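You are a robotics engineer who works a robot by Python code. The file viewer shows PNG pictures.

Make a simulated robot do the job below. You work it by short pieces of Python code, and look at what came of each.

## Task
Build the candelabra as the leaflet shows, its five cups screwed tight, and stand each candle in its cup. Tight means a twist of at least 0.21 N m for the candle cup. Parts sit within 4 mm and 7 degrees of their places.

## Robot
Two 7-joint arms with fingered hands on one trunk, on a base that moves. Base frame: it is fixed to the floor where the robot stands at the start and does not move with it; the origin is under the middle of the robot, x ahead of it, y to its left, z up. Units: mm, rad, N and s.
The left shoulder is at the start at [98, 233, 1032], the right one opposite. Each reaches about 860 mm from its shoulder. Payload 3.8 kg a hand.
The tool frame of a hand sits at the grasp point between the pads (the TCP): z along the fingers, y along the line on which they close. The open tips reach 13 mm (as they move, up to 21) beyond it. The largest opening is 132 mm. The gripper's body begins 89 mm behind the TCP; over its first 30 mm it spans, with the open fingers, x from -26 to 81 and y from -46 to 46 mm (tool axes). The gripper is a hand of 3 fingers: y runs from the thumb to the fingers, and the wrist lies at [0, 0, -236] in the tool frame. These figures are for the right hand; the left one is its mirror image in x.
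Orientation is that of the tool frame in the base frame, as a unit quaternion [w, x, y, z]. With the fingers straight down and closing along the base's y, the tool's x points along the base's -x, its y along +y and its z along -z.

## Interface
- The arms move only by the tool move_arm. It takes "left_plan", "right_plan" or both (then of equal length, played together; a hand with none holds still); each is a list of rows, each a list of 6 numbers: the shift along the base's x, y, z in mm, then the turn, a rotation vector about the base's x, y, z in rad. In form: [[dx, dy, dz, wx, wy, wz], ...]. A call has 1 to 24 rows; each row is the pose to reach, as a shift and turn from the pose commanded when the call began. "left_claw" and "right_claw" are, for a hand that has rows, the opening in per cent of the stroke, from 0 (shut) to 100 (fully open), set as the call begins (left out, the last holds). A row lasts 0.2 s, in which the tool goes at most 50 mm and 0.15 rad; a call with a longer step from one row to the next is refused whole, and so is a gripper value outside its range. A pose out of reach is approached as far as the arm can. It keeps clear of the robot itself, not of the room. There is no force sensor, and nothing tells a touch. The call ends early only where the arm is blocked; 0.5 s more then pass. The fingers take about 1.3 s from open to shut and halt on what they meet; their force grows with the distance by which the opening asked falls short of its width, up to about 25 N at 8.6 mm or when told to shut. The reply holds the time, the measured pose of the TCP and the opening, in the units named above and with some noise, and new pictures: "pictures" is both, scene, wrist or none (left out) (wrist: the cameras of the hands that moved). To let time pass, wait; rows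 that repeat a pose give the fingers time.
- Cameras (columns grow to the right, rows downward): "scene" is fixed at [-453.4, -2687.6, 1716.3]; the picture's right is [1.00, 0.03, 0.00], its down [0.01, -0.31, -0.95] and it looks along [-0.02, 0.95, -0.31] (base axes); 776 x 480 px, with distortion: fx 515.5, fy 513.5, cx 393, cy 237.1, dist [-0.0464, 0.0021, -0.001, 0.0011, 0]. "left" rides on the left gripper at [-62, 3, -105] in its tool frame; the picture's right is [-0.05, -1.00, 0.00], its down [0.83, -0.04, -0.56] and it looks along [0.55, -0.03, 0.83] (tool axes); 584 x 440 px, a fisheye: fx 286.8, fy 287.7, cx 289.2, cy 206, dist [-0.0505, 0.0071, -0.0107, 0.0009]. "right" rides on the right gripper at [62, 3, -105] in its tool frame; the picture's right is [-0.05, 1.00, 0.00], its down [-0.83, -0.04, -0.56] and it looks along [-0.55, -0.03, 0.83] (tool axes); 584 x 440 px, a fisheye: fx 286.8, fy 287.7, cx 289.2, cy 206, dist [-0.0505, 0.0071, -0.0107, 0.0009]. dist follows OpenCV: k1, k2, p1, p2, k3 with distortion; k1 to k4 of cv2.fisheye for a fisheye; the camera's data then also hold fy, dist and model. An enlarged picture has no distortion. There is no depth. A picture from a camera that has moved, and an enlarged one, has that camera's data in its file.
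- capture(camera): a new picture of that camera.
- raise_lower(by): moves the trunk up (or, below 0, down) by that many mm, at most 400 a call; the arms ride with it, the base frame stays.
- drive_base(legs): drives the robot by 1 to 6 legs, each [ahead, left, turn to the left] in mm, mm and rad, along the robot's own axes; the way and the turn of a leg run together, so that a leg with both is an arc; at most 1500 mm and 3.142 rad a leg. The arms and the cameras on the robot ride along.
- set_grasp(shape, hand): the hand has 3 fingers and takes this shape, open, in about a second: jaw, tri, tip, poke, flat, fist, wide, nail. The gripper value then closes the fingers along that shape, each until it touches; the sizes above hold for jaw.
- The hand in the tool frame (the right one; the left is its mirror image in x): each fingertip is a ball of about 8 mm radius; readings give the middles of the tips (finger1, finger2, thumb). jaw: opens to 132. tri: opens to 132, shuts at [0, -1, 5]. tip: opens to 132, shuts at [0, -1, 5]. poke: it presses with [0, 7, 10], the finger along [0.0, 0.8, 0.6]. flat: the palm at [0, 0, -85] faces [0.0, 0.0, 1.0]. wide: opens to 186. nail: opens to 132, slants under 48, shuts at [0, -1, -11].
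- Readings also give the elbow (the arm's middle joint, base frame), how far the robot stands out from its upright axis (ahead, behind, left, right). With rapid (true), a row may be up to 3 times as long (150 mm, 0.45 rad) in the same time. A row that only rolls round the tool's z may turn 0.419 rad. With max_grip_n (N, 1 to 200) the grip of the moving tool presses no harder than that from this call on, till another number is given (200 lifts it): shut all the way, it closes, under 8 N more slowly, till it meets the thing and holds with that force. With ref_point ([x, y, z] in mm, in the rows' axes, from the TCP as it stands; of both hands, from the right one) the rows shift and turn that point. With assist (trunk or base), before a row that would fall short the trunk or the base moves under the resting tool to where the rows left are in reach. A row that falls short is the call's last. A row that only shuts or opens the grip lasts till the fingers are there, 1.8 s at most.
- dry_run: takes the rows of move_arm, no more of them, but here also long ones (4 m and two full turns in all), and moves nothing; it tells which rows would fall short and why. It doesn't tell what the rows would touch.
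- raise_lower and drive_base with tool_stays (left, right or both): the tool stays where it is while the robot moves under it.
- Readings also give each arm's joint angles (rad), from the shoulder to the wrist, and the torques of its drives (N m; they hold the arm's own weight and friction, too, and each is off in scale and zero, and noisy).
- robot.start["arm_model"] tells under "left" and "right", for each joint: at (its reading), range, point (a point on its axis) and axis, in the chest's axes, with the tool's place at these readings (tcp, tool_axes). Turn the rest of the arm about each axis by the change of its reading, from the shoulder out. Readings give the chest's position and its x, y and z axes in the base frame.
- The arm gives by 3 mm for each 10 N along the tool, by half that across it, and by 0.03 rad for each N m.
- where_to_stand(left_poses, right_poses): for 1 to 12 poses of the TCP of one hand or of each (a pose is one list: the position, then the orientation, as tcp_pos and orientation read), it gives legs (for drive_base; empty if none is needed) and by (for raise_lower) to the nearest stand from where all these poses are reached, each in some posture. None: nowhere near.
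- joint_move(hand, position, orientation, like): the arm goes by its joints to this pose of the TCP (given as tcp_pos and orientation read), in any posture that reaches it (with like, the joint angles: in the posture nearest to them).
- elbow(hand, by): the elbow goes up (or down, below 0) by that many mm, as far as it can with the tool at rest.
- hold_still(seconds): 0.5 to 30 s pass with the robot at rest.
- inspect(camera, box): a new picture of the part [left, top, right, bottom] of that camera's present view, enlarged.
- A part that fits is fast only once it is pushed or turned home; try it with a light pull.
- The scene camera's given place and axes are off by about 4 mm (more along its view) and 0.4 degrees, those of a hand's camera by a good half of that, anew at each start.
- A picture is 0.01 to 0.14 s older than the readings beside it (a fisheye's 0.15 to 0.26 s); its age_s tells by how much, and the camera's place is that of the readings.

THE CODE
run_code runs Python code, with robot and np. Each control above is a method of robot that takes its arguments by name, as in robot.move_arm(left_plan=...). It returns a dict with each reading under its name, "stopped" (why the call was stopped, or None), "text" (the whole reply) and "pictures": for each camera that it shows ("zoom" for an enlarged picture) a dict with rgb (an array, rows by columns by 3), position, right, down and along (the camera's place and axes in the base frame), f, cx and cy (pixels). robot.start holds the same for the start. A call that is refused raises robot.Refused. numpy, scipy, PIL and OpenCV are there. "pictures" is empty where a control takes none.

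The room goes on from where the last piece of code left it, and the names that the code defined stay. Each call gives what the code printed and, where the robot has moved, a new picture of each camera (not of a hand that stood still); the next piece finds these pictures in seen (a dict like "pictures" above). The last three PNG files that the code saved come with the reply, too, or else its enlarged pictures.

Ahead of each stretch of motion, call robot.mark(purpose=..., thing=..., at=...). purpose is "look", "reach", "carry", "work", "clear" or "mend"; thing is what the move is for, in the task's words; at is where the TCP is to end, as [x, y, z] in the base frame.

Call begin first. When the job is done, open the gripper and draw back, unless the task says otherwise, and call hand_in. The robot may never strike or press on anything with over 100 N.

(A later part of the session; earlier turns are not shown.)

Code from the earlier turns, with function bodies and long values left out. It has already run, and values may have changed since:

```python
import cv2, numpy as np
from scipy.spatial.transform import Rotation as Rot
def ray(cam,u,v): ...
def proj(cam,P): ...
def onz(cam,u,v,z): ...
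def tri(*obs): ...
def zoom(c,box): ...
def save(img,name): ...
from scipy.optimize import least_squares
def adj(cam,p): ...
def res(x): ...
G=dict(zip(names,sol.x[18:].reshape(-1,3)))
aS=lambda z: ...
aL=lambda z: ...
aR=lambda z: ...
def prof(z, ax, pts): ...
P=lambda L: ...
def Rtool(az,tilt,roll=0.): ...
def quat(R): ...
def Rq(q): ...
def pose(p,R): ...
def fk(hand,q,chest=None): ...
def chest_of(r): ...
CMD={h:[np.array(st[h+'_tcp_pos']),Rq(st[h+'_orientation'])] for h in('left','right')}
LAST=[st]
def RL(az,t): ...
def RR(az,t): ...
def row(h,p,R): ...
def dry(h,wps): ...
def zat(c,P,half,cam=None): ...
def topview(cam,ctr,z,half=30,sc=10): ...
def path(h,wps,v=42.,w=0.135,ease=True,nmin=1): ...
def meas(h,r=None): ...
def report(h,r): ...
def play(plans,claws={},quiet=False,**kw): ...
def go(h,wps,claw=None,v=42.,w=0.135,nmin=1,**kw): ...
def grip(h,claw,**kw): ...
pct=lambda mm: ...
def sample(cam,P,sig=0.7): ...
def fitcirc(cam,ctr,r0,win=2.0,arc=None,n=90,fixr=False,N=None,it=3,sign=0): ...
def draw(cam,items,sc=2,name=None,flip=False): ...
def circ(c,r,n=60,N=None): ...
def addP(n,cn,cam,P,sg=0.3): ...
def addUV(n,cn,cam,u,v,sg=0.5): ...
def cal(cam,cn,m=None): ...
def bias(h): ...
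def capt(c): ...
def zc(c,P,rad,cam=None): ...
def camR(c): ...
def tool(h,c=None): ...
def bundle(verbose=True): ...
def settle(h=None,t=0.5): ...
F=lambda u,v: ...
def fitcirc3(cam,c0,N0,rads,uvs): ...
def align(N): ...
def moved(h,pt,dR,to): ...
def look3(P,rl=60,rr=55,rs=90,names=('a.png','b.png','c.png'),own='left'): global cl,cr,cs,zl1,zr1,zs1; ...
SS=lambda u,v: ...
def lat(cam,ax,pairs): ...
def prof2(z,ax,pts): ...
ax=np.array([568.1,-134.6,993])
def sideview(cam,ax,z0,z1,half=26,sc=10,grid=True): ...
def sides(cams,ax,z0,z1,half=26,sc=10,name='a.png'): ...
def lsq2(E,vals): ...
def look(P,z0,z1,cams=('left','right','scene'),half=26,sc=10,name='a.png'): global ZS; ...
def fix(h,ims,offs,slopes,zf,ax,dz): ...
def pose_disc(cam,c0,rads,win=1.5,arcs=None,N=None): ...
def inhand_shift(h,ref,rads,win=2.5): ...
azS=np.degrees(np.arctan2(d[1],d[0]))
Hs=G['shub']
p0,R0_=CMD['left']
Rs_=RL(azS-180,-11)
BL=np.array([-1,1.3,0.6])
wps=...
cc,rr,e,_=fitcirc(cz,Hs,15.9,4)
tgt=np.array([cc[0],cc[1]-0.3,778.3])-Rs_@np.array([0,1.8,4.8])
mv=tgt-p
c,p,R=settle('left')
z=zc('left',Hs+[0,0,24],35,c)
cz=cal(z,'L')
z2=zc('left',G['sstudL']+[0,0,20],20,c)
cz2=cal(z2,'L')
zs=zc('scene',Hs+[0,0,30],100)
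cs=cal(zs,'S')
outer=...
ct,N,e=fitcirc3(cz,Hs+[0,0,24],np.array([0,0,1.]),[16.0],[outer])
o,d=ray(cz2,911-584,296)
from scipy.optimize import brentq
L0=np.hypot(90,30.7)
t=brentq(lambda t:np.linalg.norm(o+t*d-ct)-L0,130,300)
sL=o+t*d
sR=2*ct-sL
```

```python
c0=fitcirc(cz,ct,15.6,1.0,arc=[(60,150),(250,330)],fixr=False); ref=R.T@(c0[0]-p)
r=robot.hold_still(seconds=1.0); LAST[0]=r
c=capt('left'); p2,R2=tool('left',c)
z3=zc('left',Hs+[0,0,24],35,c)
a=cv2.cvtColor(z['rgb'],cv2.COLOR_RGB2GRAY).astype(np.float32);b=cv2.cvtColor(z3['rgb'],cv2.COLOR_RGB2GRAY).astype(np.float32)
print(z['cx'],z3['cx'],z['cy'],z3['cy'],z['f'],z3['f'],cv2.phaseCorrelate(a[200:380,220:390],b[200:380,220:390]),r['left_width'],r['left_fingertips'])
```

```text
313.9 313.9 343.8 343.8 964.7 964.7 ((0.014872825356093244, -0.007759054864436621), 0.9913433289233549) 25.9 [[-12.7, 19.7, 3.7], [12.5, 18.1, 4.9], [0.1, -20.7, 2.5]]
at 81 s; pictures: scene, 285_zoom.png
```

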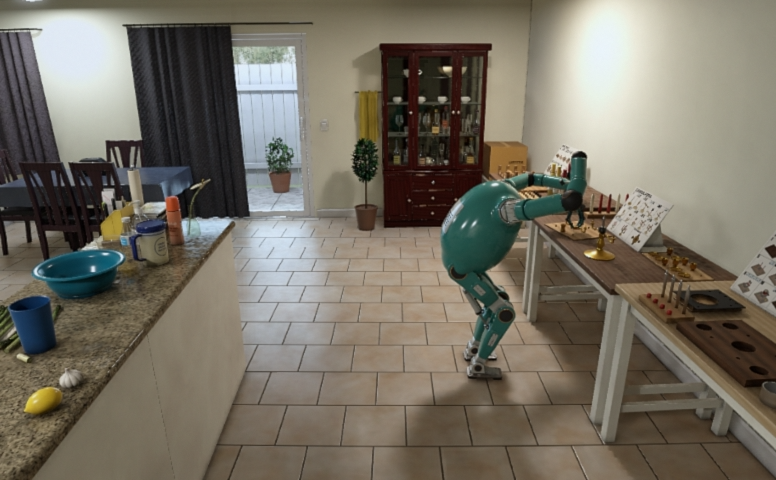

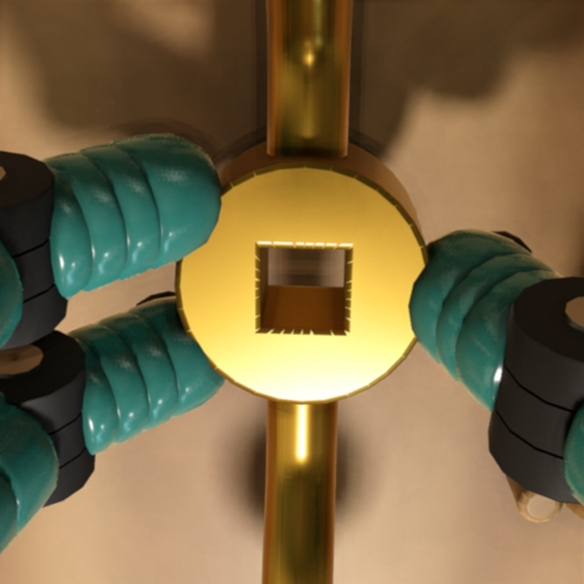

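```python
err=p-CMD['left'][0]
dR=Rot.from_euler('z',74.2,degrees=True).as_matrix()@align(N)
fin=moved('left',ct-16*N-err,dR,np.array([ax[0],ax[1],1001.])-np.array([-0.7,0.0,1.0]))
print(fin[0],dry('left',[fin]).split('\n')[0])
p0,R0_=CMD['left']
Rm=Rot.from_euler('z',50,degrees=True).as_matrix()@R0_
r=go('left',[(p0+[0,-5,45],R0_),([562,70,1005],Rm),(fin[0]+[0,45,8],fin[1]),fin],v=30,w=0.1)
c,p,R=settle('left')
ims=look(ax,950,1035,half=26)
```

```text
[ 568.846 -135.359 1015.653] every row is in reach
left t 85.5 stopped None tcp [ 567.6 -134.3 1016. ] err [-1.2  1.1  0.3] rot err deg [-0.08 -0.16  0.16] w 25.7
   tips [[-12.7, 19.7, 3.7], [11.5, 17.1, 4.9], [0.1, -20.7, 2.5]] q [2.532, 0.255, -1.246, 0.778, -1.504, 1.759, -0.464] tau [17.85, 8.12, 3.33, 2.12, -0.17, -0.63, -0.32]
left true [ 567.98 -132.87 1015.19] err [-0.86  2.49 -0.46] rot [ 0.05 -0.13 -0.09] w 25.7 [[-12.7, 19.7, 3.7], [11.5, 17.1, 4.9], [0.1, -20.7, 2.5]] tau [17.62, 8.03, 3.59, 1.97, -0.04, -0.51, -0.32]
[array([-0.152,  0.988]), array([ 0.354, -0.935]), array([ 0.928, -0.372])] panel width 520
at 86 s; pictures: scene, left, a.png
```

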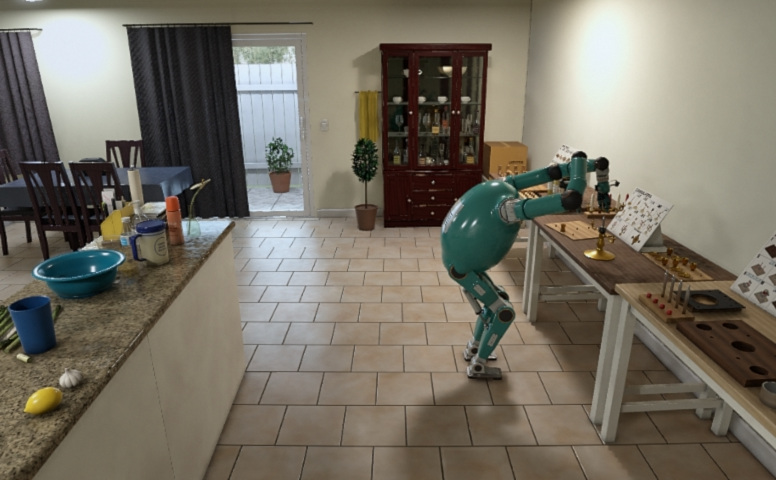

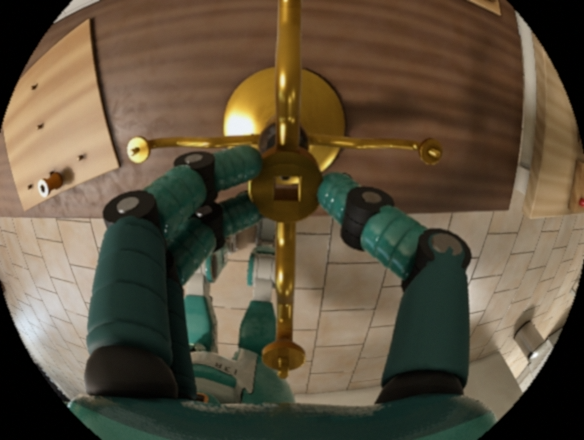

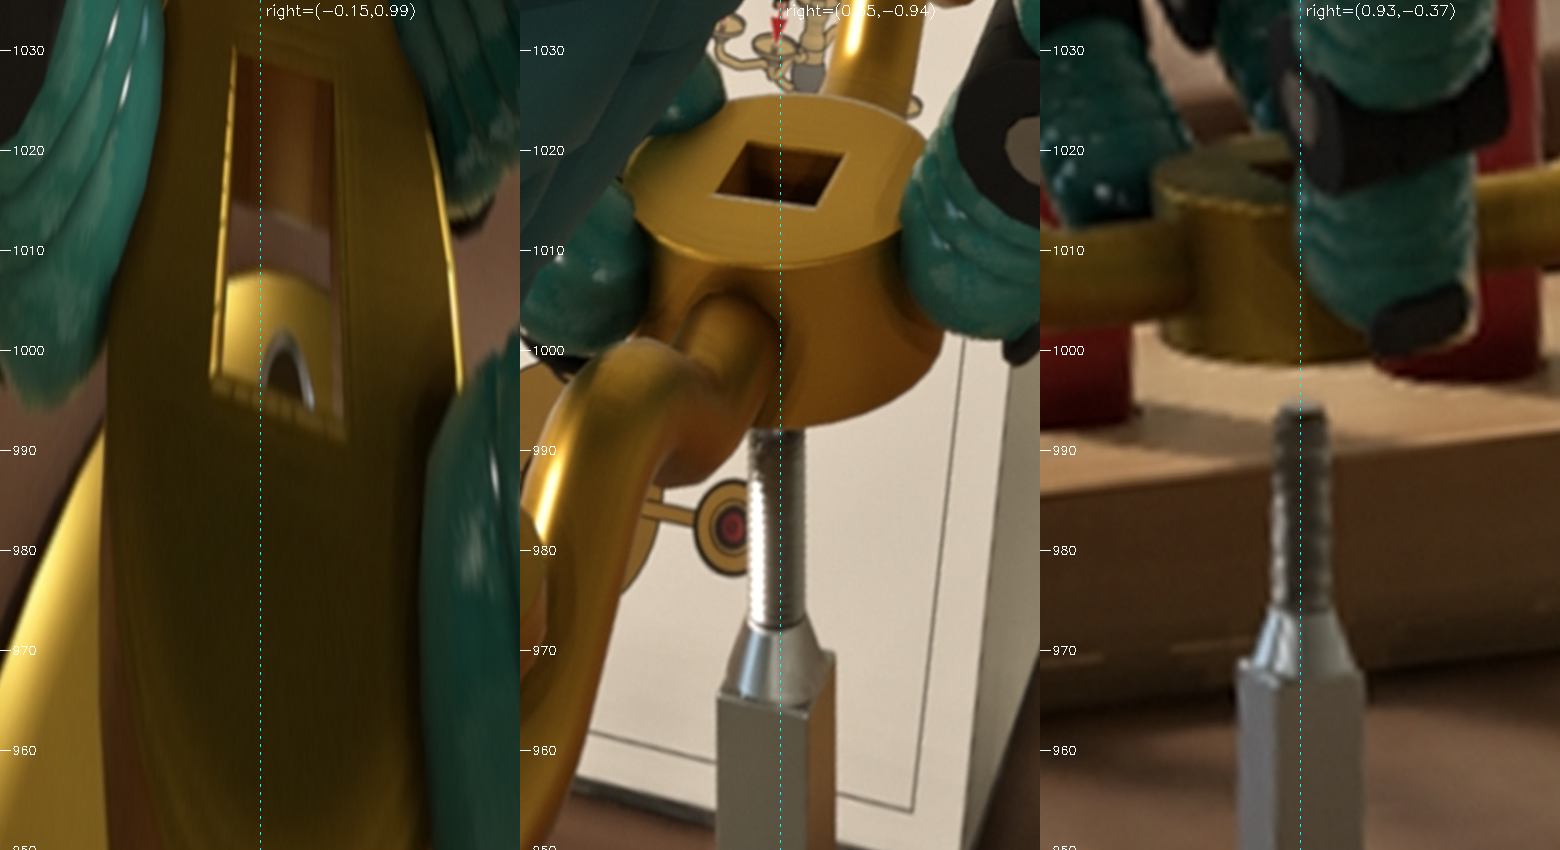

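```python
p0,R0_=CMD['left']
r=go('left',[(p0+[-1.5,0.3,-4],R0_),(p0+[-1.8,0.6,-27],R0_)],v=7)
c,p,R=settle('left')
ims=look(ax,940,1015,half=26)
save(topview(ZS[0],ax,992,20,20),'b.png')
```

```text
left t 87.3 stopped None tcp [ 566.9 -134.3  989.5] err [-0.1  0.5  0.8] rot err deg [-0.07 -0.16  0.05] w 25.7
   tips [[-12.7, 19.7, 3.7], [11.5, 17.1, 4.9], [0.1, -20.7, 2.5]] q [2.484, 0.276, -1.258, 0.86, -1.518, 1.721, -0.419] tau [18.35, 6.89, 3.98, 2.15, -0.11, -0.57, -0.37]
left true [ 568.81 -134.13  988.93] err [1.76 0.63 0.27] rot [-0.04  0.05 -0.12] w 25.7 [[-12.7, 19.7, 3.7], [11.5, 17.1, 4.9], [0.1, -20.7, 2.5]] tau [18.48, 7.27, 4.29, 1.86, -0.06, -0.51, -0.3]
[array([-0.121,  0.993]), array([ 0.354, -0.935]), array([ 0.928, -0.372])] panel width 520
at 88 s; pictures: scene, left, a.png, b.png
```

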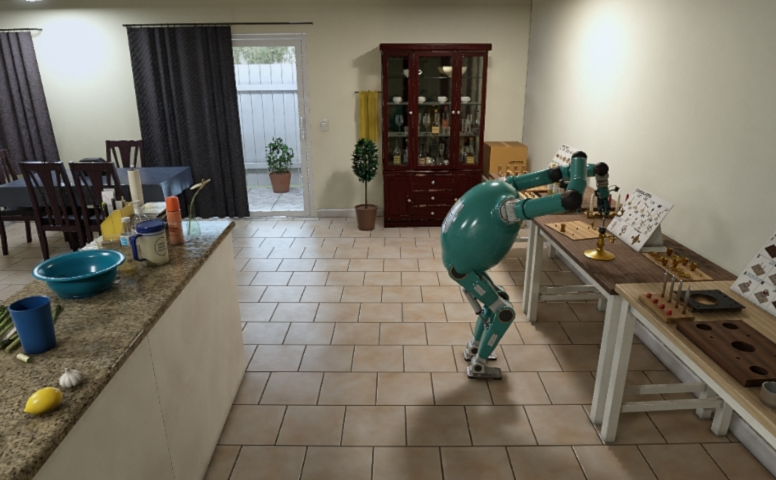

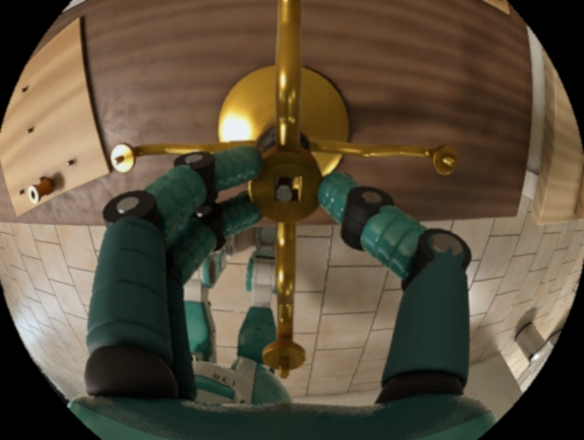

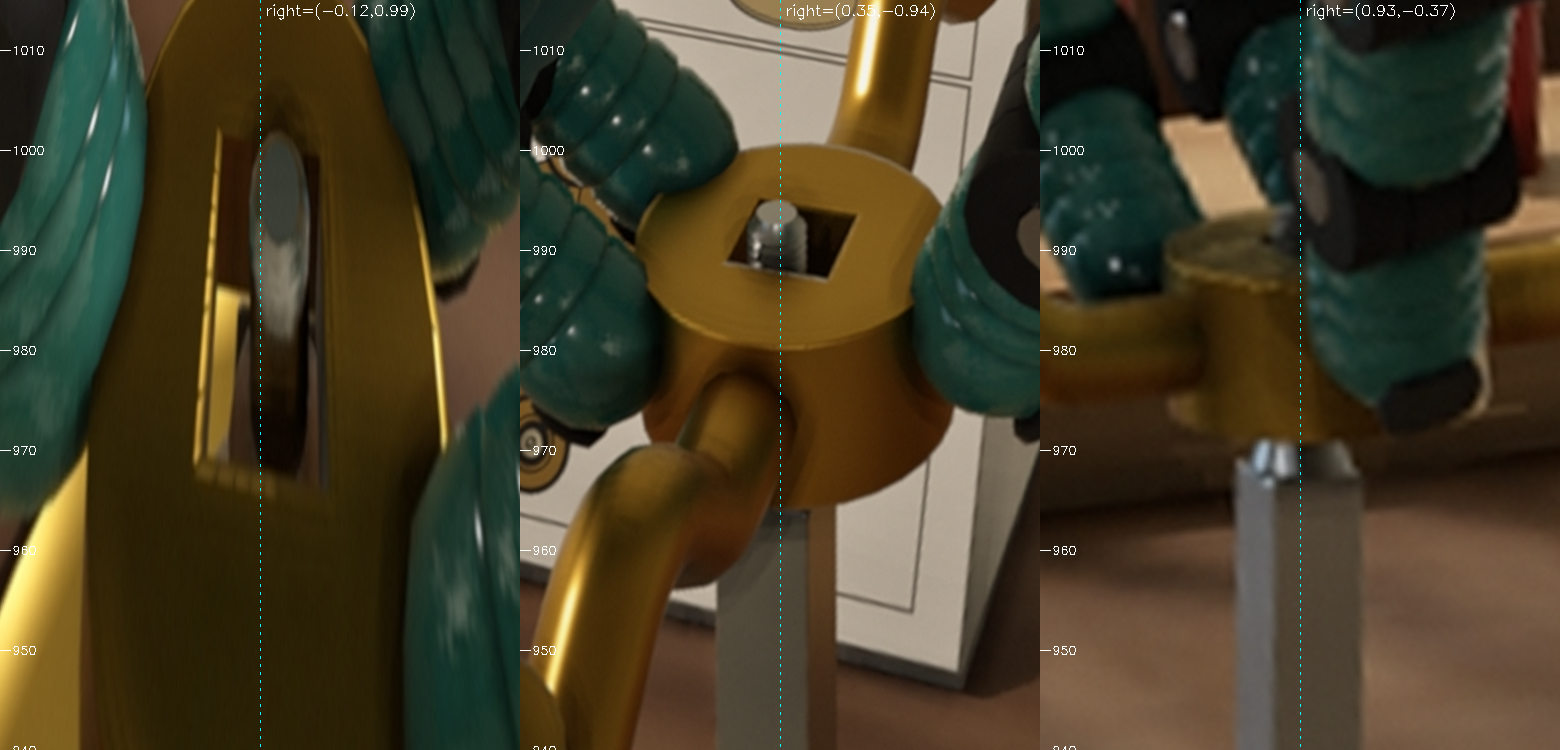

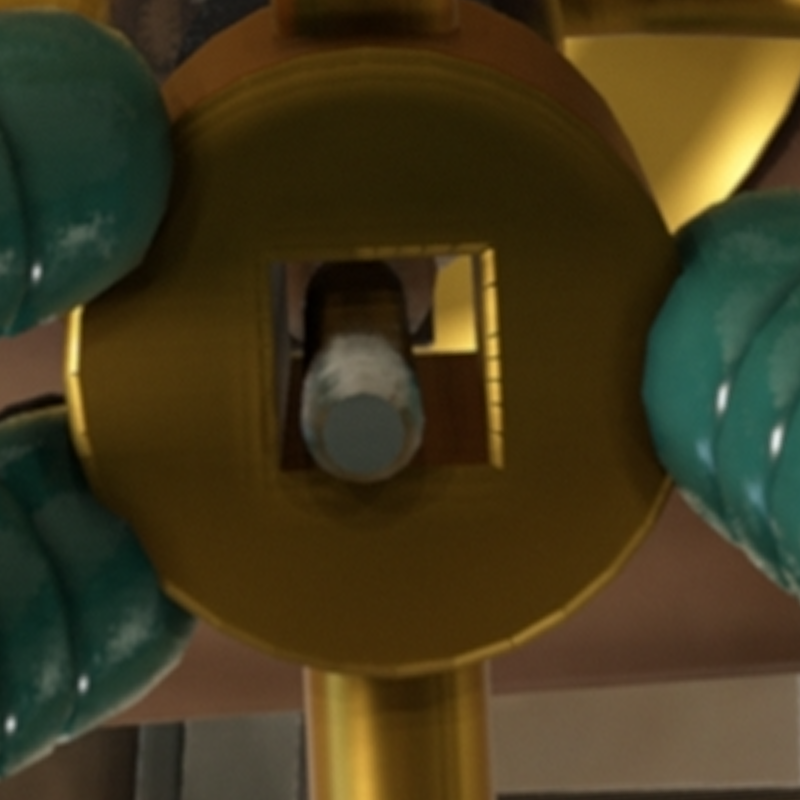

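```python
p0,R0_=CMD['left']
r=go('left',[(p0+[-2.4,0.8,-1],R0_),(p0+[-2.5,0.8,-5],R0_)],v=2.5)
c,p,R=settle('left')
ims=look(ax,940,1015,half=26,cams=('right','scene'))
save(topview(cal(zc('left',[ax[0],ax[1],985],25),'L'),ax,985,20,20),'b.png')
```

```text
left t 88.9 stopped None tcp [ 564.6 -134.9  984.6] err [ 0.1 -0.9  0.9] rot err deg [-0.07 -0.16  0.05] w 25.7
   tips [[-12.7, 19.7, 3.7], [11.5, 17.1, 4.9], [0.1, -20.7, 2.5]] q [2.473, 0.286, -1.26, 0.897, -1.52, 1.716, -0.394] tau [18.21, 6.4, 4.18, 1.9, 0.01, -0.59, -0.35]
left true [ 565.21 -132.75  983.95] err [0.66 1.21 0.3 ] rot [ 0.07 -0.04 -0.06] w 25.7 [[-12.7, 19.7, 3.7], [11.5, 17.1, 4.9], [0.1, -20.7, 2.5]] tau [18.13, 6.26, 4.06, 2.28, -0.04, -0.68, -0.34]
[array([ 0.353, -0.936]), array([ 0.928, -0.372])] panel width 520
at 89 s; pictures: scene, left, a.png, b.png
```

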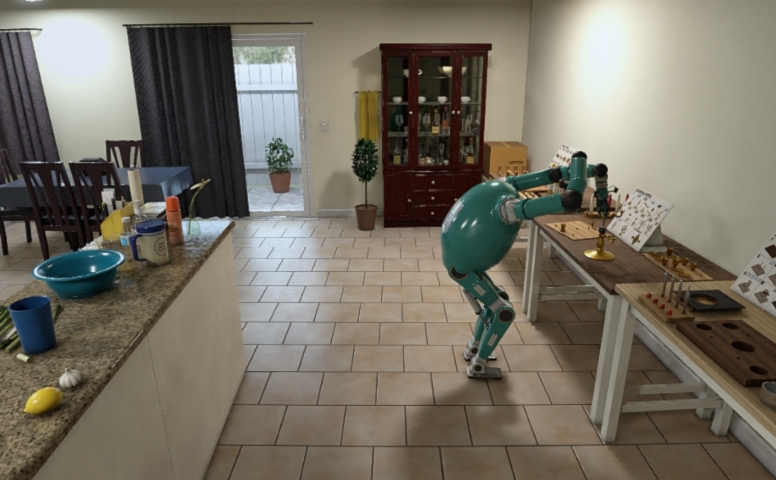

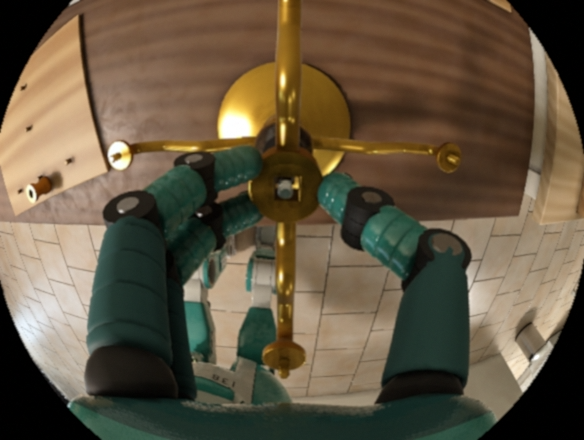

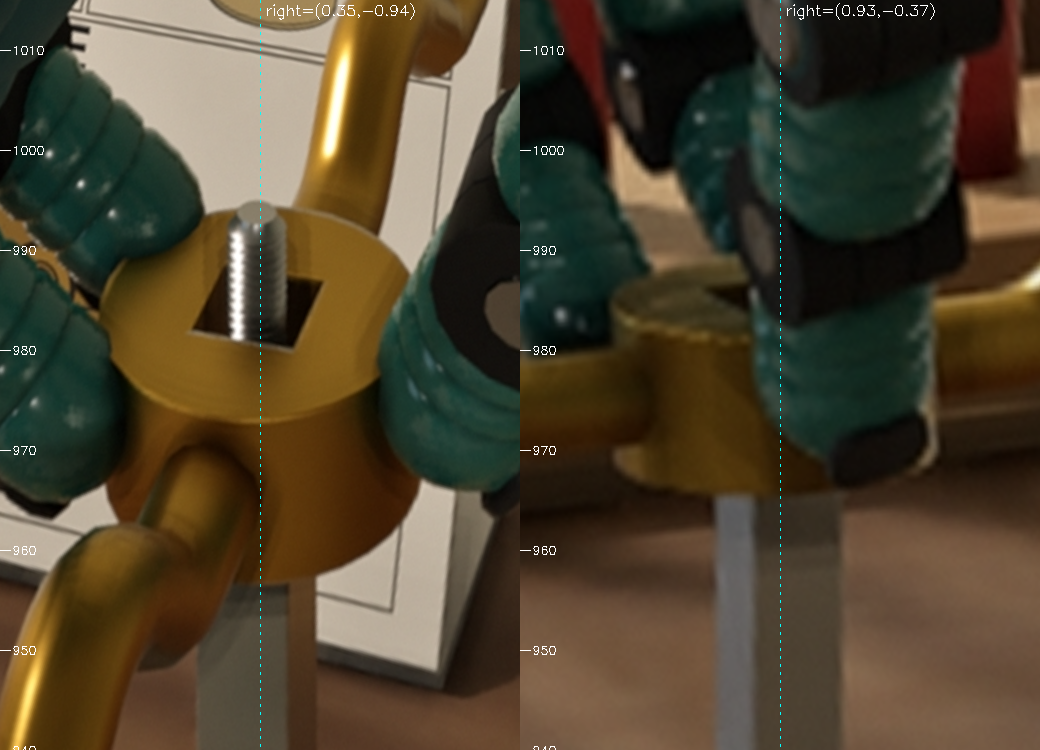

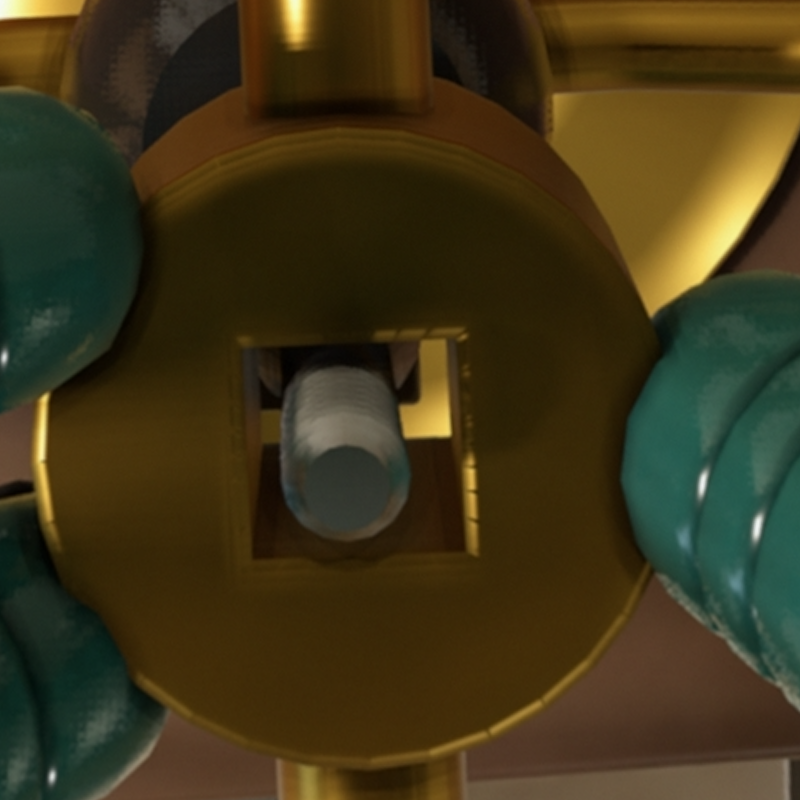

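```python
p0,R0_=CMD['left']
r=go('left',[(p0+[0.7,0.7,-2],R0_),(p0+[0.7,0.7,-18],R0_)],v=4)
c,p,R=settle('left')
ims=look(ax,905,1000,half=26,cams=('right','scene'))
```

```text
left t 90.8 stopped None tcp [ 565.5 -132.8  967.3] err [0.3 0.5 1.6] rot err deg [-0.07 -0.16  0.05] w 25.7
   tips [[-12.2, 18.4, 3.5], [11.5, 17.1, 4.9], [0.1, -20.7, 2.5]] q [2.443, 0.297, -1.271, 0.941, -1.531, 1.691, -0.372] tau [17.98, 7.46, 4.42, 2.34, -0.1, -0.57, -0.32]
left true [ 566.33 -131.7   966.35] err [1.08 1.56 0.7 ] rot [-0.04 -0.06 -0.15] w 25.6 [[-12.2, 18.4, 3.5], [11.5, 17.1, 4.9], [0.1, -20.7, 2.5]] tau [18.14, 6.62, 4.19, 1.85, 0.1, -0.02, -0.36]
[array([ 0.354, -0.935]), array([ 0.928, -0.372])] panel width 520
at 91 s; pictures: scene, left, a.png
```

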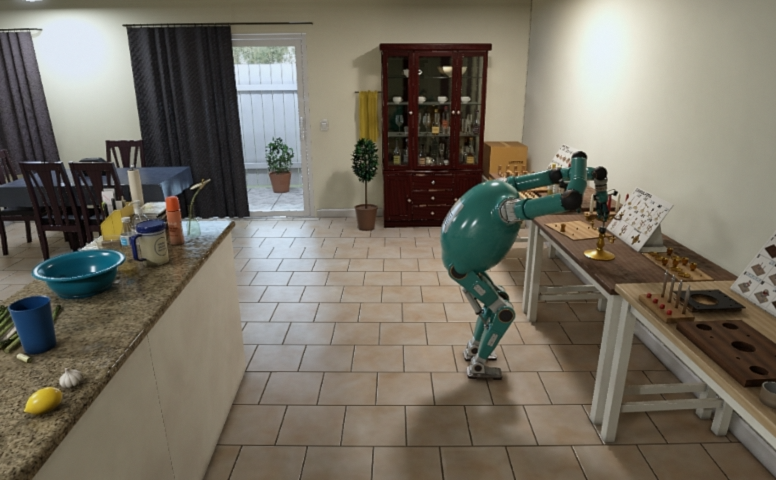

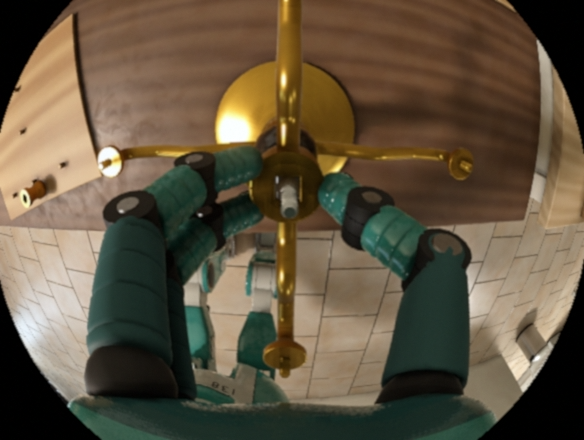

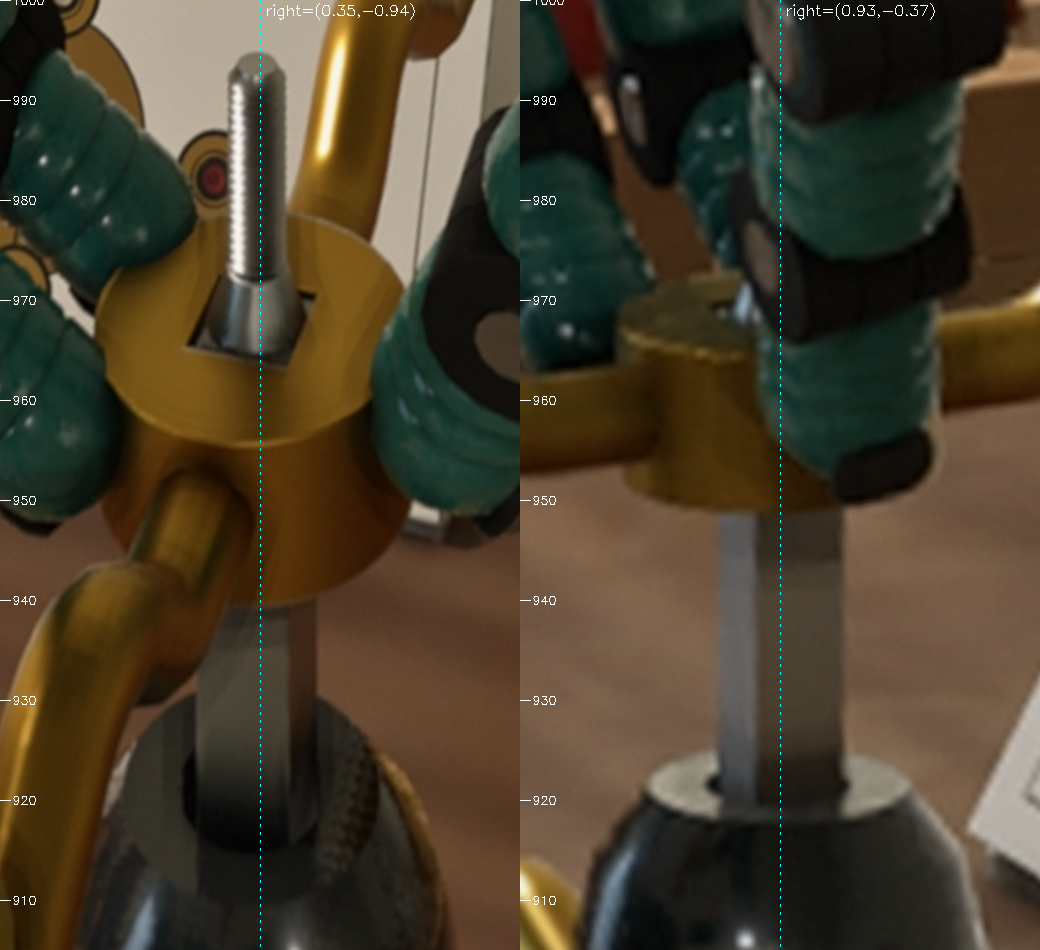

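```python
p0,R0_=CMD['left']
r=go('left',[(p0+[0.2,-0.1,-31],R0_)],v=8)
robot.mark(purpose='clear',thing='short arm',at=[566,-134,1020])
r=grip('left',pct(50))
ims=look(ax,905,1000,half=26,cams=('right','scene'),name='b.png')
p0,R0_=CMD['left']
Sp=G['spool']; Rp=RL(-198,-12)
tgt=np.array([Sp[0],Sp[1],Sp[2]-20])-Rp@np.array([0,1.8,4.8])
BL=np.array([-0.3,1.3,0.6])
wps=[(p0+[-3,0,55],R0_),(p0+[-12,40,92],R0_),([510,150,965],Rp),(tgt-BL+[0,0,85],Rp),(tgt-BL+[0,0,42],Rp)]
print(dry('left',wps+[(tgt,Rp),(tgt+[0,0,100],Rp),([566,-134,1055],Rp),([566,-134,965],Rp)]))
robot.mark(purpose='reach',thing='spool-shaped stem piece',at=tgt.tolist())
r=go('left',wps)
c,p,R=settle('left')
z=zc('left',Sp,35,c); cz=cal(z,'L')
cc,rr,e,_=fitcirc(cz,Sp,7.3,3.5); print(cc,rr,e,Sp)
draw(cz,[(circ(cc,rr),(255,0,0))],name='a.png',flip=True,sc=1)
```

```text
left t 92.7 stopped None tcp [ 565.3 -132.5  936.6] err [-0.1  0.9  1.9] rot err deg [-0.07 -0.05  0.05] w 25.8
   tips [[-12.2, 18.4, 3.5], [11.6, 16.9, 4.2], [-0.5, -21.6, 4.1]] q [2.391, 0.311, -1.29, 1.011, -1.553, 1.648, -0.332] tau [18.14, 6.17, 4.61, 1.75, -0.09, -0.38, -0.35]
left t 93.8 stopped None tcp [ 565.3 -132.5  936.7] err [-0.1  0.9  2. ] rot err deg [-0.07 -0.16  0.05] w 49.1
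   tips [[-11.9, 32.1, 4.9], [12.0, 32.5, 5.6], [-0.9, -32.9, 4.4]] q [2.391, 0.312, -1.29, 1.011, -1.553, 1.648, -0.332] tau [17.32, 5.9, 4.04, 2.22, 0.01, -0.43, -0.3]
[array([ 0.353, -0.936]), array([ 0.928, -0.372])] panel width 520
every row is in reach
left fingertips at the last pose, as now bent (base frame): [[588.0, -107.0, 964.0], [566.0, -100.0, 959.0], [557.0, -165.0, 963.0]]
left t 97.3 stopped None tcp [487.1 257.5 841.9] err [ 0.7 -1.   1.5] rot err deg [-0.08  0.16  0.29] w 49.7
   tips [[-12.1, 33.0, 5.1], [12.4, 33.3, 5.2], [0.1, -33.6, 3.5]] q [1.806, 1.578, -1.124, 2.147, -1.543, 1.381, -0.846] tau [10.12, 4.65, 5.4, 2.53, 0.02, -0.38, -0.28]
left true [487.29 258.76 842.03] err [0.91 0.26 1.66] rot [ 0.03 -0.03  0.25] w 49.7 [[-12.1, 33.0, 5.1], [12.4, 33.3, 5.2], [0.1, -33.6, 3.5]] tau [9.99, 5.15, 5.09, 2.09, 0.07, -0.5, -0.4]
[486.279 261.576 814.275] 7.4050380134871645 0.02486464783190767 [487.586 261.205 814.275]
at 98 s; pictures: scene, left, b.png, a.png
```

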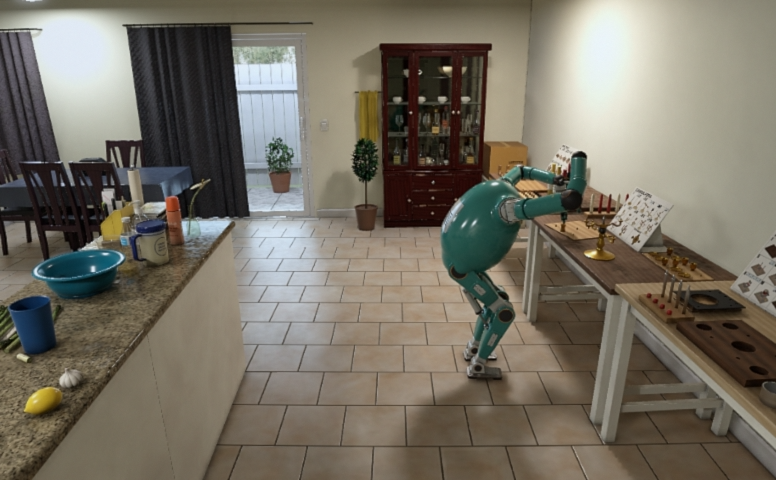

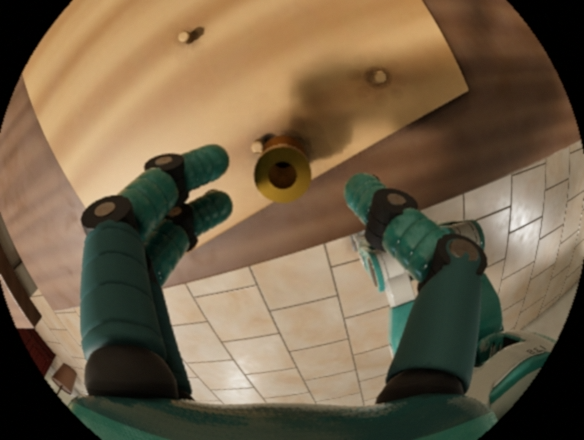

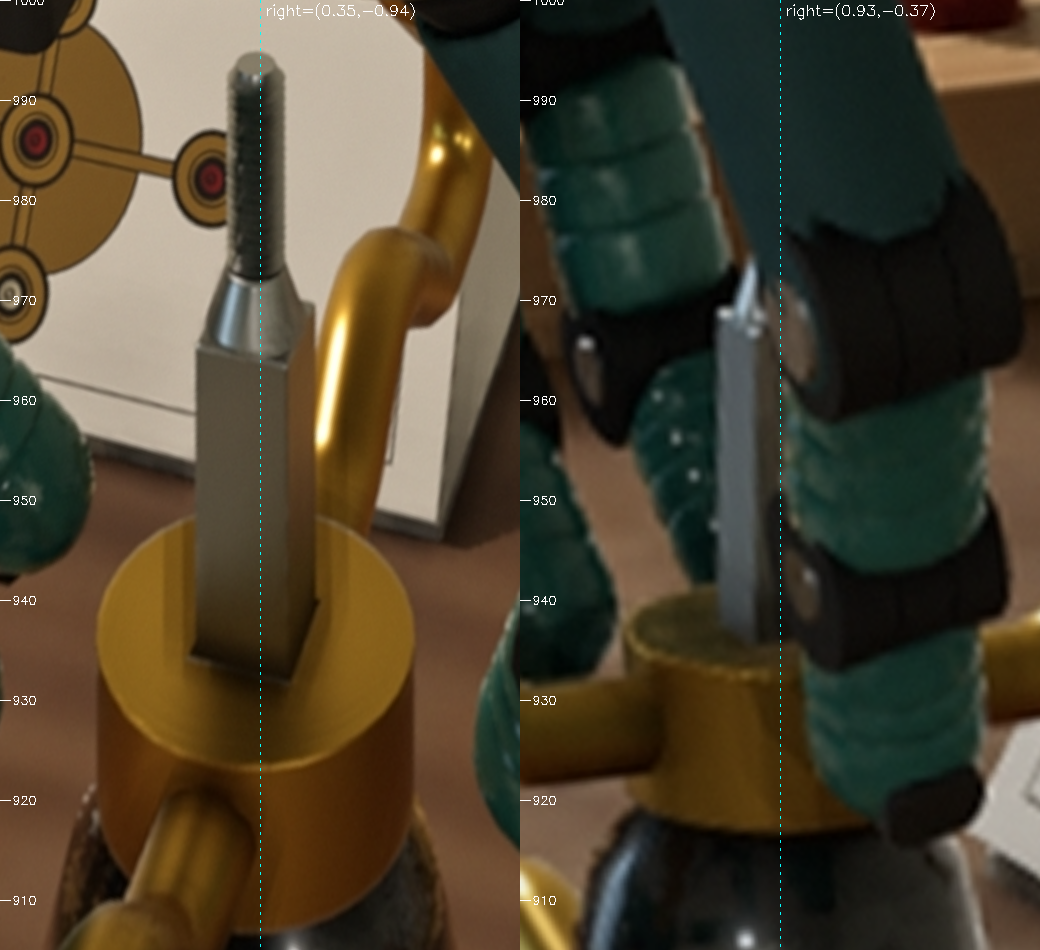

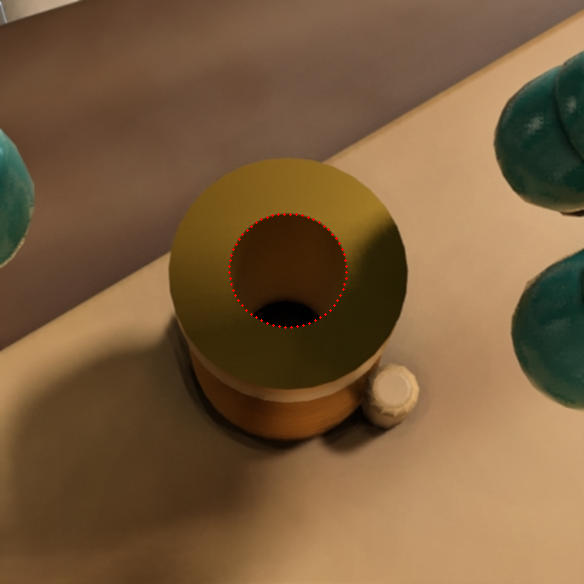

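```python
addP('spool','L',z,fitcirc(z,cc,7.4,1.0)[0],0.15)
o=cz['position']; Sn=o+(cc-o)*7.35/rr; print(Sn)
tgt=Sn+[0,0,-21]-Rp@np.array([0,1.8,4.8]); mv=tgt-p; print(mv)
r=go('left',[(CMD['left'][0]+mv,Rp)],v=16)
r=grip('left',0,max_grip_n=18)
robot.mark(purpose='carry',thing='spool-shaped stem piece',at=[566,-134,967])
r=go('left',[(CMD['left'][0]+[0,0,24],Rp)],v=12)
c,p,R=settle('left')
z=zc('left',Sn+[0,0,20],35,c); cz=cal(z,'L')
cc,rr,e,_=fitcirc(cz,Sn+[0,0,24],7.3,3.5); print(cc,rr,e,fitcirc(cz,cc,15,1.5)[:3])
zs=zc('scene',Sn+[0,0,10],100); cs=cal(zs,'S')
save(np.hstack([draw(cz,[(circ(cc,rr),(255,0,0))],sc=1),cv2.resize(sideview(cs,Sn,780,850,35,8)[0],(584,584))]),'a.png')
```

```text
[486.565 261.487 815.346]
[ -2.231   1.319 -42.991]
left t 98.9 stopped None tcp [485.5 258.4 797.9] err [ 1.4 -1.4  0.5] rot err deg [-0.08  0.16  0.29] w 49.7
   tips [[-12.1, 33.0, 5.1], [12.4, 33.3, 5.2], [0.1, -33.6, 3.5]] q [1.745, 1.567, -1.203, 2.168, -1.641, 1.281, -0.822] tau [9.16, 6.47, 5.06, 2.68, -0.03, -0.6, -0.43]
left t 101.2 stopped None tcp [485.3 258.8 798. ] err [ 1.2 -1.   0.6] rot err deg [-0.08  0.16  0.29] w 15.7
   tips [[-12.2, 16.5, 4.7], [12.3, 12.2, 4.1], [-0.1, -13.6, 3.5]] q [1.745, 1.567, -1.201, 2.168, -1.641, 1.281, -0.822] tau [9.88, 5.2, 5.53, 2.55, -0.02, -0.54, -0.34]
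left t 102.3 stopped None tcp [483.9 260.8 823.2] err [-0.2  1.   1.8] rot err deg [-0.08  0.16  0.29] w 15.3
   tips [[-12.2, 16.5, 4.7], [12.2, 11.6, 3.4], [-0.1, -13.6, 3.5]] q [1.782, 1.585, -1.166, 2.166, -1.581, 1.33, -0.84] tau [10.19, 6.14, 5.84, 2.89, 0.14, -0.52, -0.38]
left true [484.65 260.51 823.06] err [0.5  0.69 1.68] rot [0.06 0.   0.13] w 15.3 [[-12.2, 16.5, 4.7], [12.2, 11.6, 3.4], [-0.1, -13.6, 3.5]] tau [9.95, 5.96, 5.78, 2.34, -0.01, -0.54, -0.28]
[486.393 263.28  839.346] 7.460677259121261 0.06275251572141549 (array([486.629, 263.053, 839.346]), np.float64(15.288976708380897), 0.1630278138724801)
at 103 s; pictures: scene, left, a.png
```

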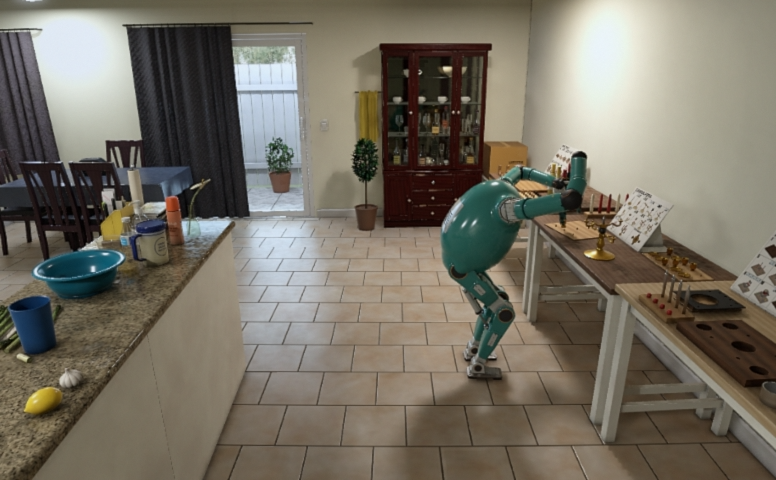

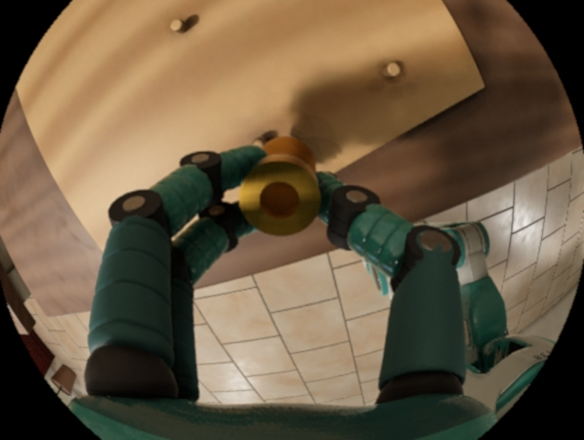

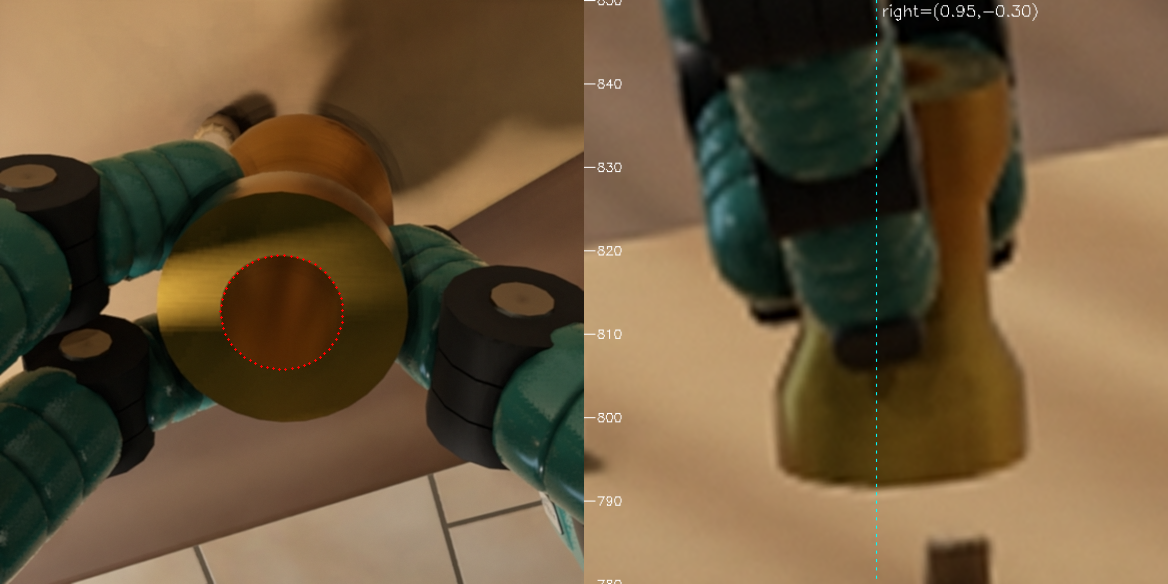

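```python
ct,N,e=pose_disc(cz,cc,[7.35,15.05]); print(ct,N,e)
# bottom rim arc gives the axis more exactly
arc=[(243,150),(262,126),(285,116),(308,114),(335,120),(360,137),(380,165),(392,200)]
def fb(x):
    n=np.r_[x,1];n/=np.linalg.norm(n);b=ct-45*n;out=[]
    for u,v in arc:
        o,d=ray(cz,u,v);P=o+d*((b-o)@n)/(d@n);out.append(np.linalg.norm(P-b)-15.1)
    return out
so=least_squares(fb,[0,0]); print(so.x,so.fun); N=np.r_[so.x,1];N/=np.linalg.norm(N)
err=p-CMD['left'][0]
fin=moved('left',ct-46*N-err,align(N),np.array([ax[0],ax[1],1000.])-np.array([1.8,0.5,0.7]))
print(fin[0],fin[1][:,2],dry('left',[(fin[0]+[0,0,18],fin[1]),fin]).split('\n')[0])
```

```text
[487.267 263.007 841.831] [-0.058  0.06   0.996] 0.06363502092791178
[-0.02   0.072] [-1.26   0.055  0.408  0.489  0.408 -0.047 -0.584 -0.421]
[ 563.299 -136.236 1026.453] [ 0.178  0.007 -0.984] every row is in reach
at 103 s; pictures: scene
```

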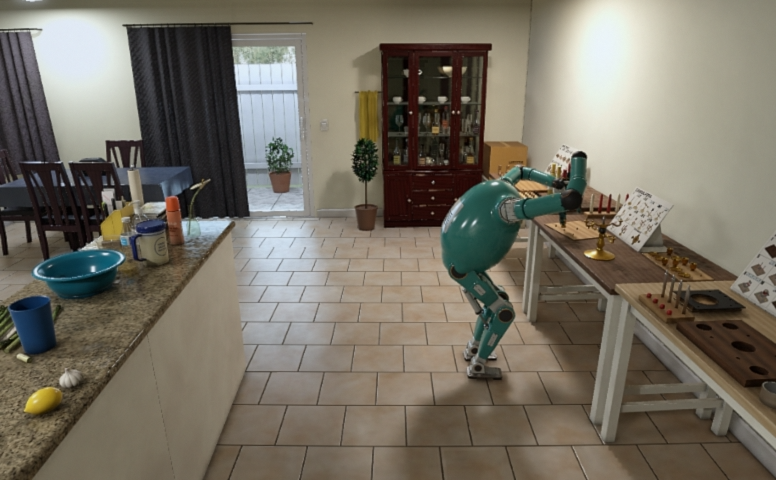

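```python
N=np.array([-0.04,0.067,1]);N/=np.linalg.norm(N)
fin=moved('left',ct-46*N-err,align(N),np.array([ax[0],ax[1],1000.])-np.array([1.5,0.5,0.7]))
print(fin[0],fin[1][:,2],dry('left',[(fin[0]+[0,0,18],fin[1]),fin]).split('\n')[0])
p0,R0_=CMD['left']
r=go('left',[(p0+[0,-8,50],R0_),([540,60,1015],fin[1]),(fin[0]+[-2,14,20],fin[1]),(fin[0]+[0,0,12],fin[1]),fin],v=38)
c,p,R=settle('left')
ims=look(ax,955,1060,half=26,cams=('right','scene'))
```

```text
[ 563.23  -136.339 1026.522] [ 0.158  0.001 -0.987] every row is in reach
left t 106.3 stopped None tcp [ 564.8 -137.6 1029.4] err [ 1.6 -1.3  2.9] rot err deg [-0.18  0.07  0.41] w 14.4
   tips [[-12.2, 16.5, 4.7], [12.6, 8.9, 4.7], [-0.1, -13.6, 3.5]] q [2.599, 0.195, -1.328, 0.609, -1.391, 1.778, -0.887] tau [16.83, 8.17, 2.68, 2.09, 0.06, -0.56, -0.32]
left true [ 564.13 -136.98 1030.44] err [ 0.9  -0.64  3.92] rot [-0.29  0.01  0.19] w 14.3 [[-12.7, 15.6, 3.7], [12.6, 8.9, 4.7], [-0.1, -13.6, 3.5]] tau [17.2, 8.08, 2.44, 1.85, 0.03, -0.43, -0.35]
[array([ 0.354, -0.935]), array([ 0.928, -0.372])] panel width 520
at 107 s; pictures: scene, left, a.png
```

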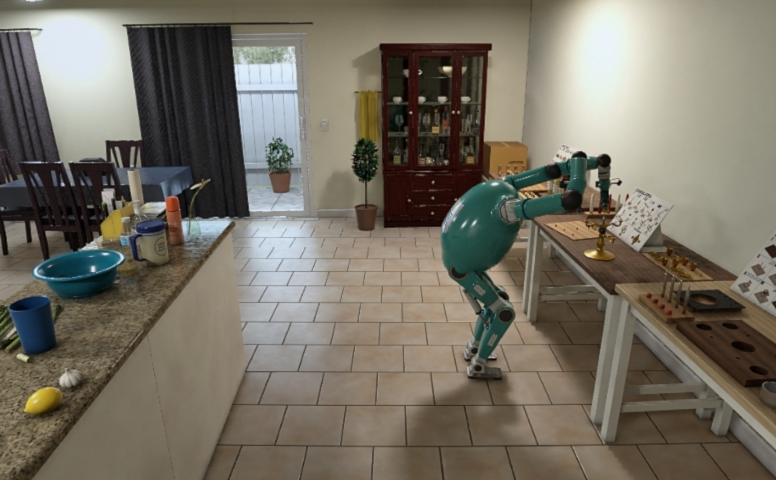

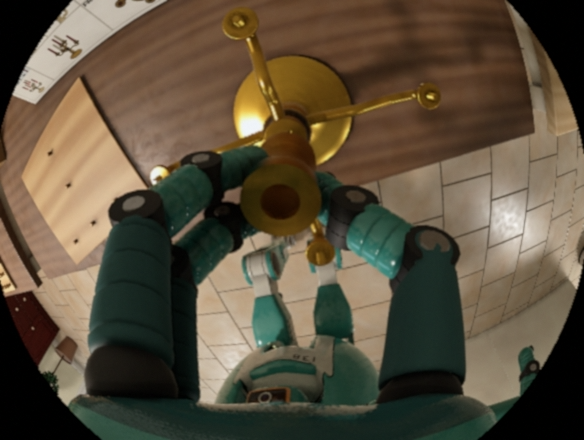

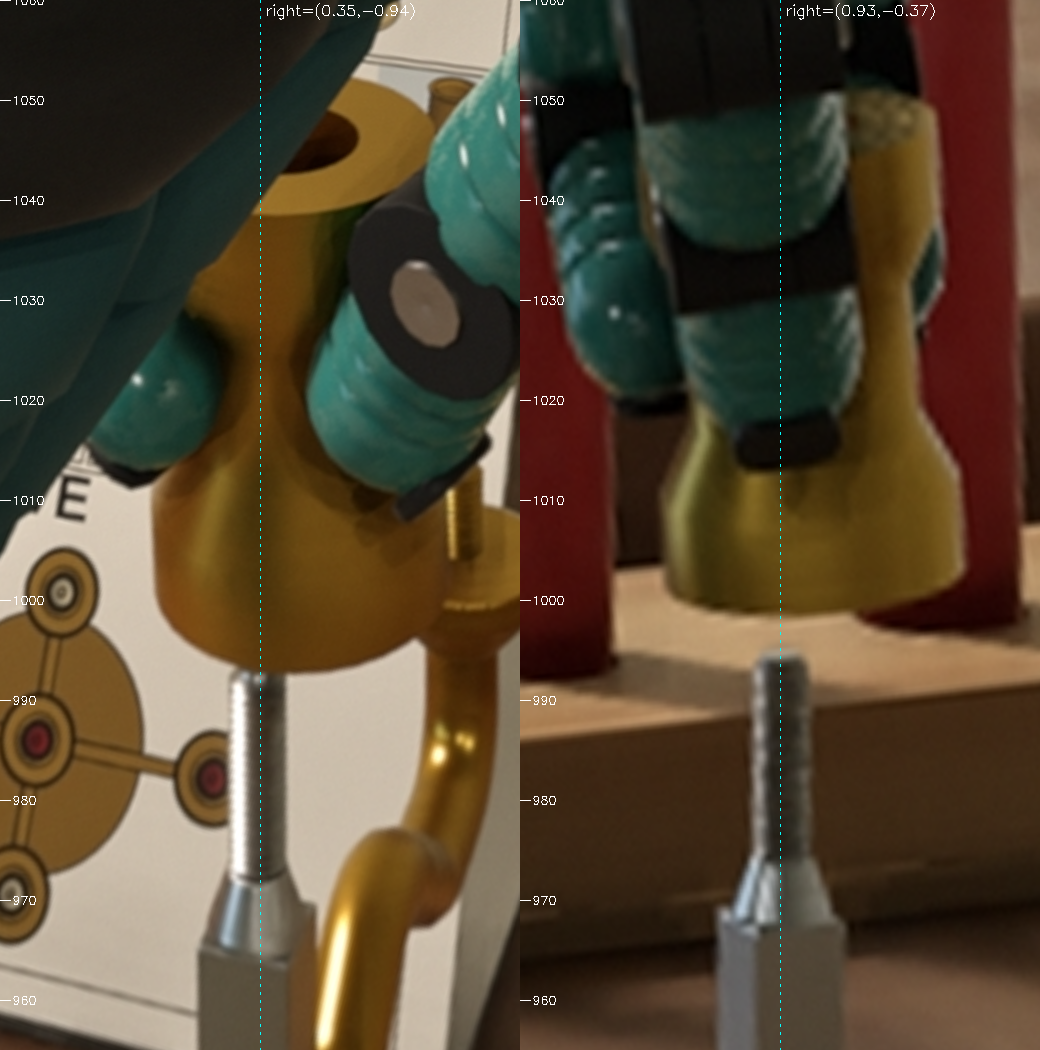

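```python
w1=fix('left',ims,[4.45,3.3],[-0.033,-0.0625],1003,ax,-4)
print(dry('left',[w1]).split('\n')[0])
r=go('left',[w1,(w1[0]-[0,0,23],w1[1])],v=7,w=0.03)
c,p,R=settle('left')
ims=look(ax,935,1035,half=26,cams=('right','scene'))
```

```text
off [ 1.945 -4.022] slope [-0.063  0.012]
every row is in reach
left t 108.5 stopped None tcp [ 562.1 -131.7 1000.8] err [-0.9  0.9  0.9] rot err deg [ 0.08 -0.06  0.27] w 14.4
   tips [[-12.7, 15.6, 3.7], [12.6, 8.9, 4.7], [-0.1, -13.6, 3.5]] q [2.548, 0.194, -1.332, 0.623, -1.379, 1.784, -0.888] tau [17.46, 7.18, 2.36, 1.58, 0.06, -0.43, -0.42]
left true [ 563.16 -131.42 1001.15] err [0.15 1.21 1.3 ] rot [ 0.15 -0.08  0.03] w 13.1 [[-12.7, 15.6, 3.7], [12.3, 9.0, 5.2], [0.3, -13.0, 3.4]] tau [17.58, 6.8, 2.82, 1.6, 0.11, -0.41, -0.36]
[array([ 0.354, -0.935]), array([ 0.928, -0.372])] panel width 520
at 109 s; pictures: scene, left, a.png
```

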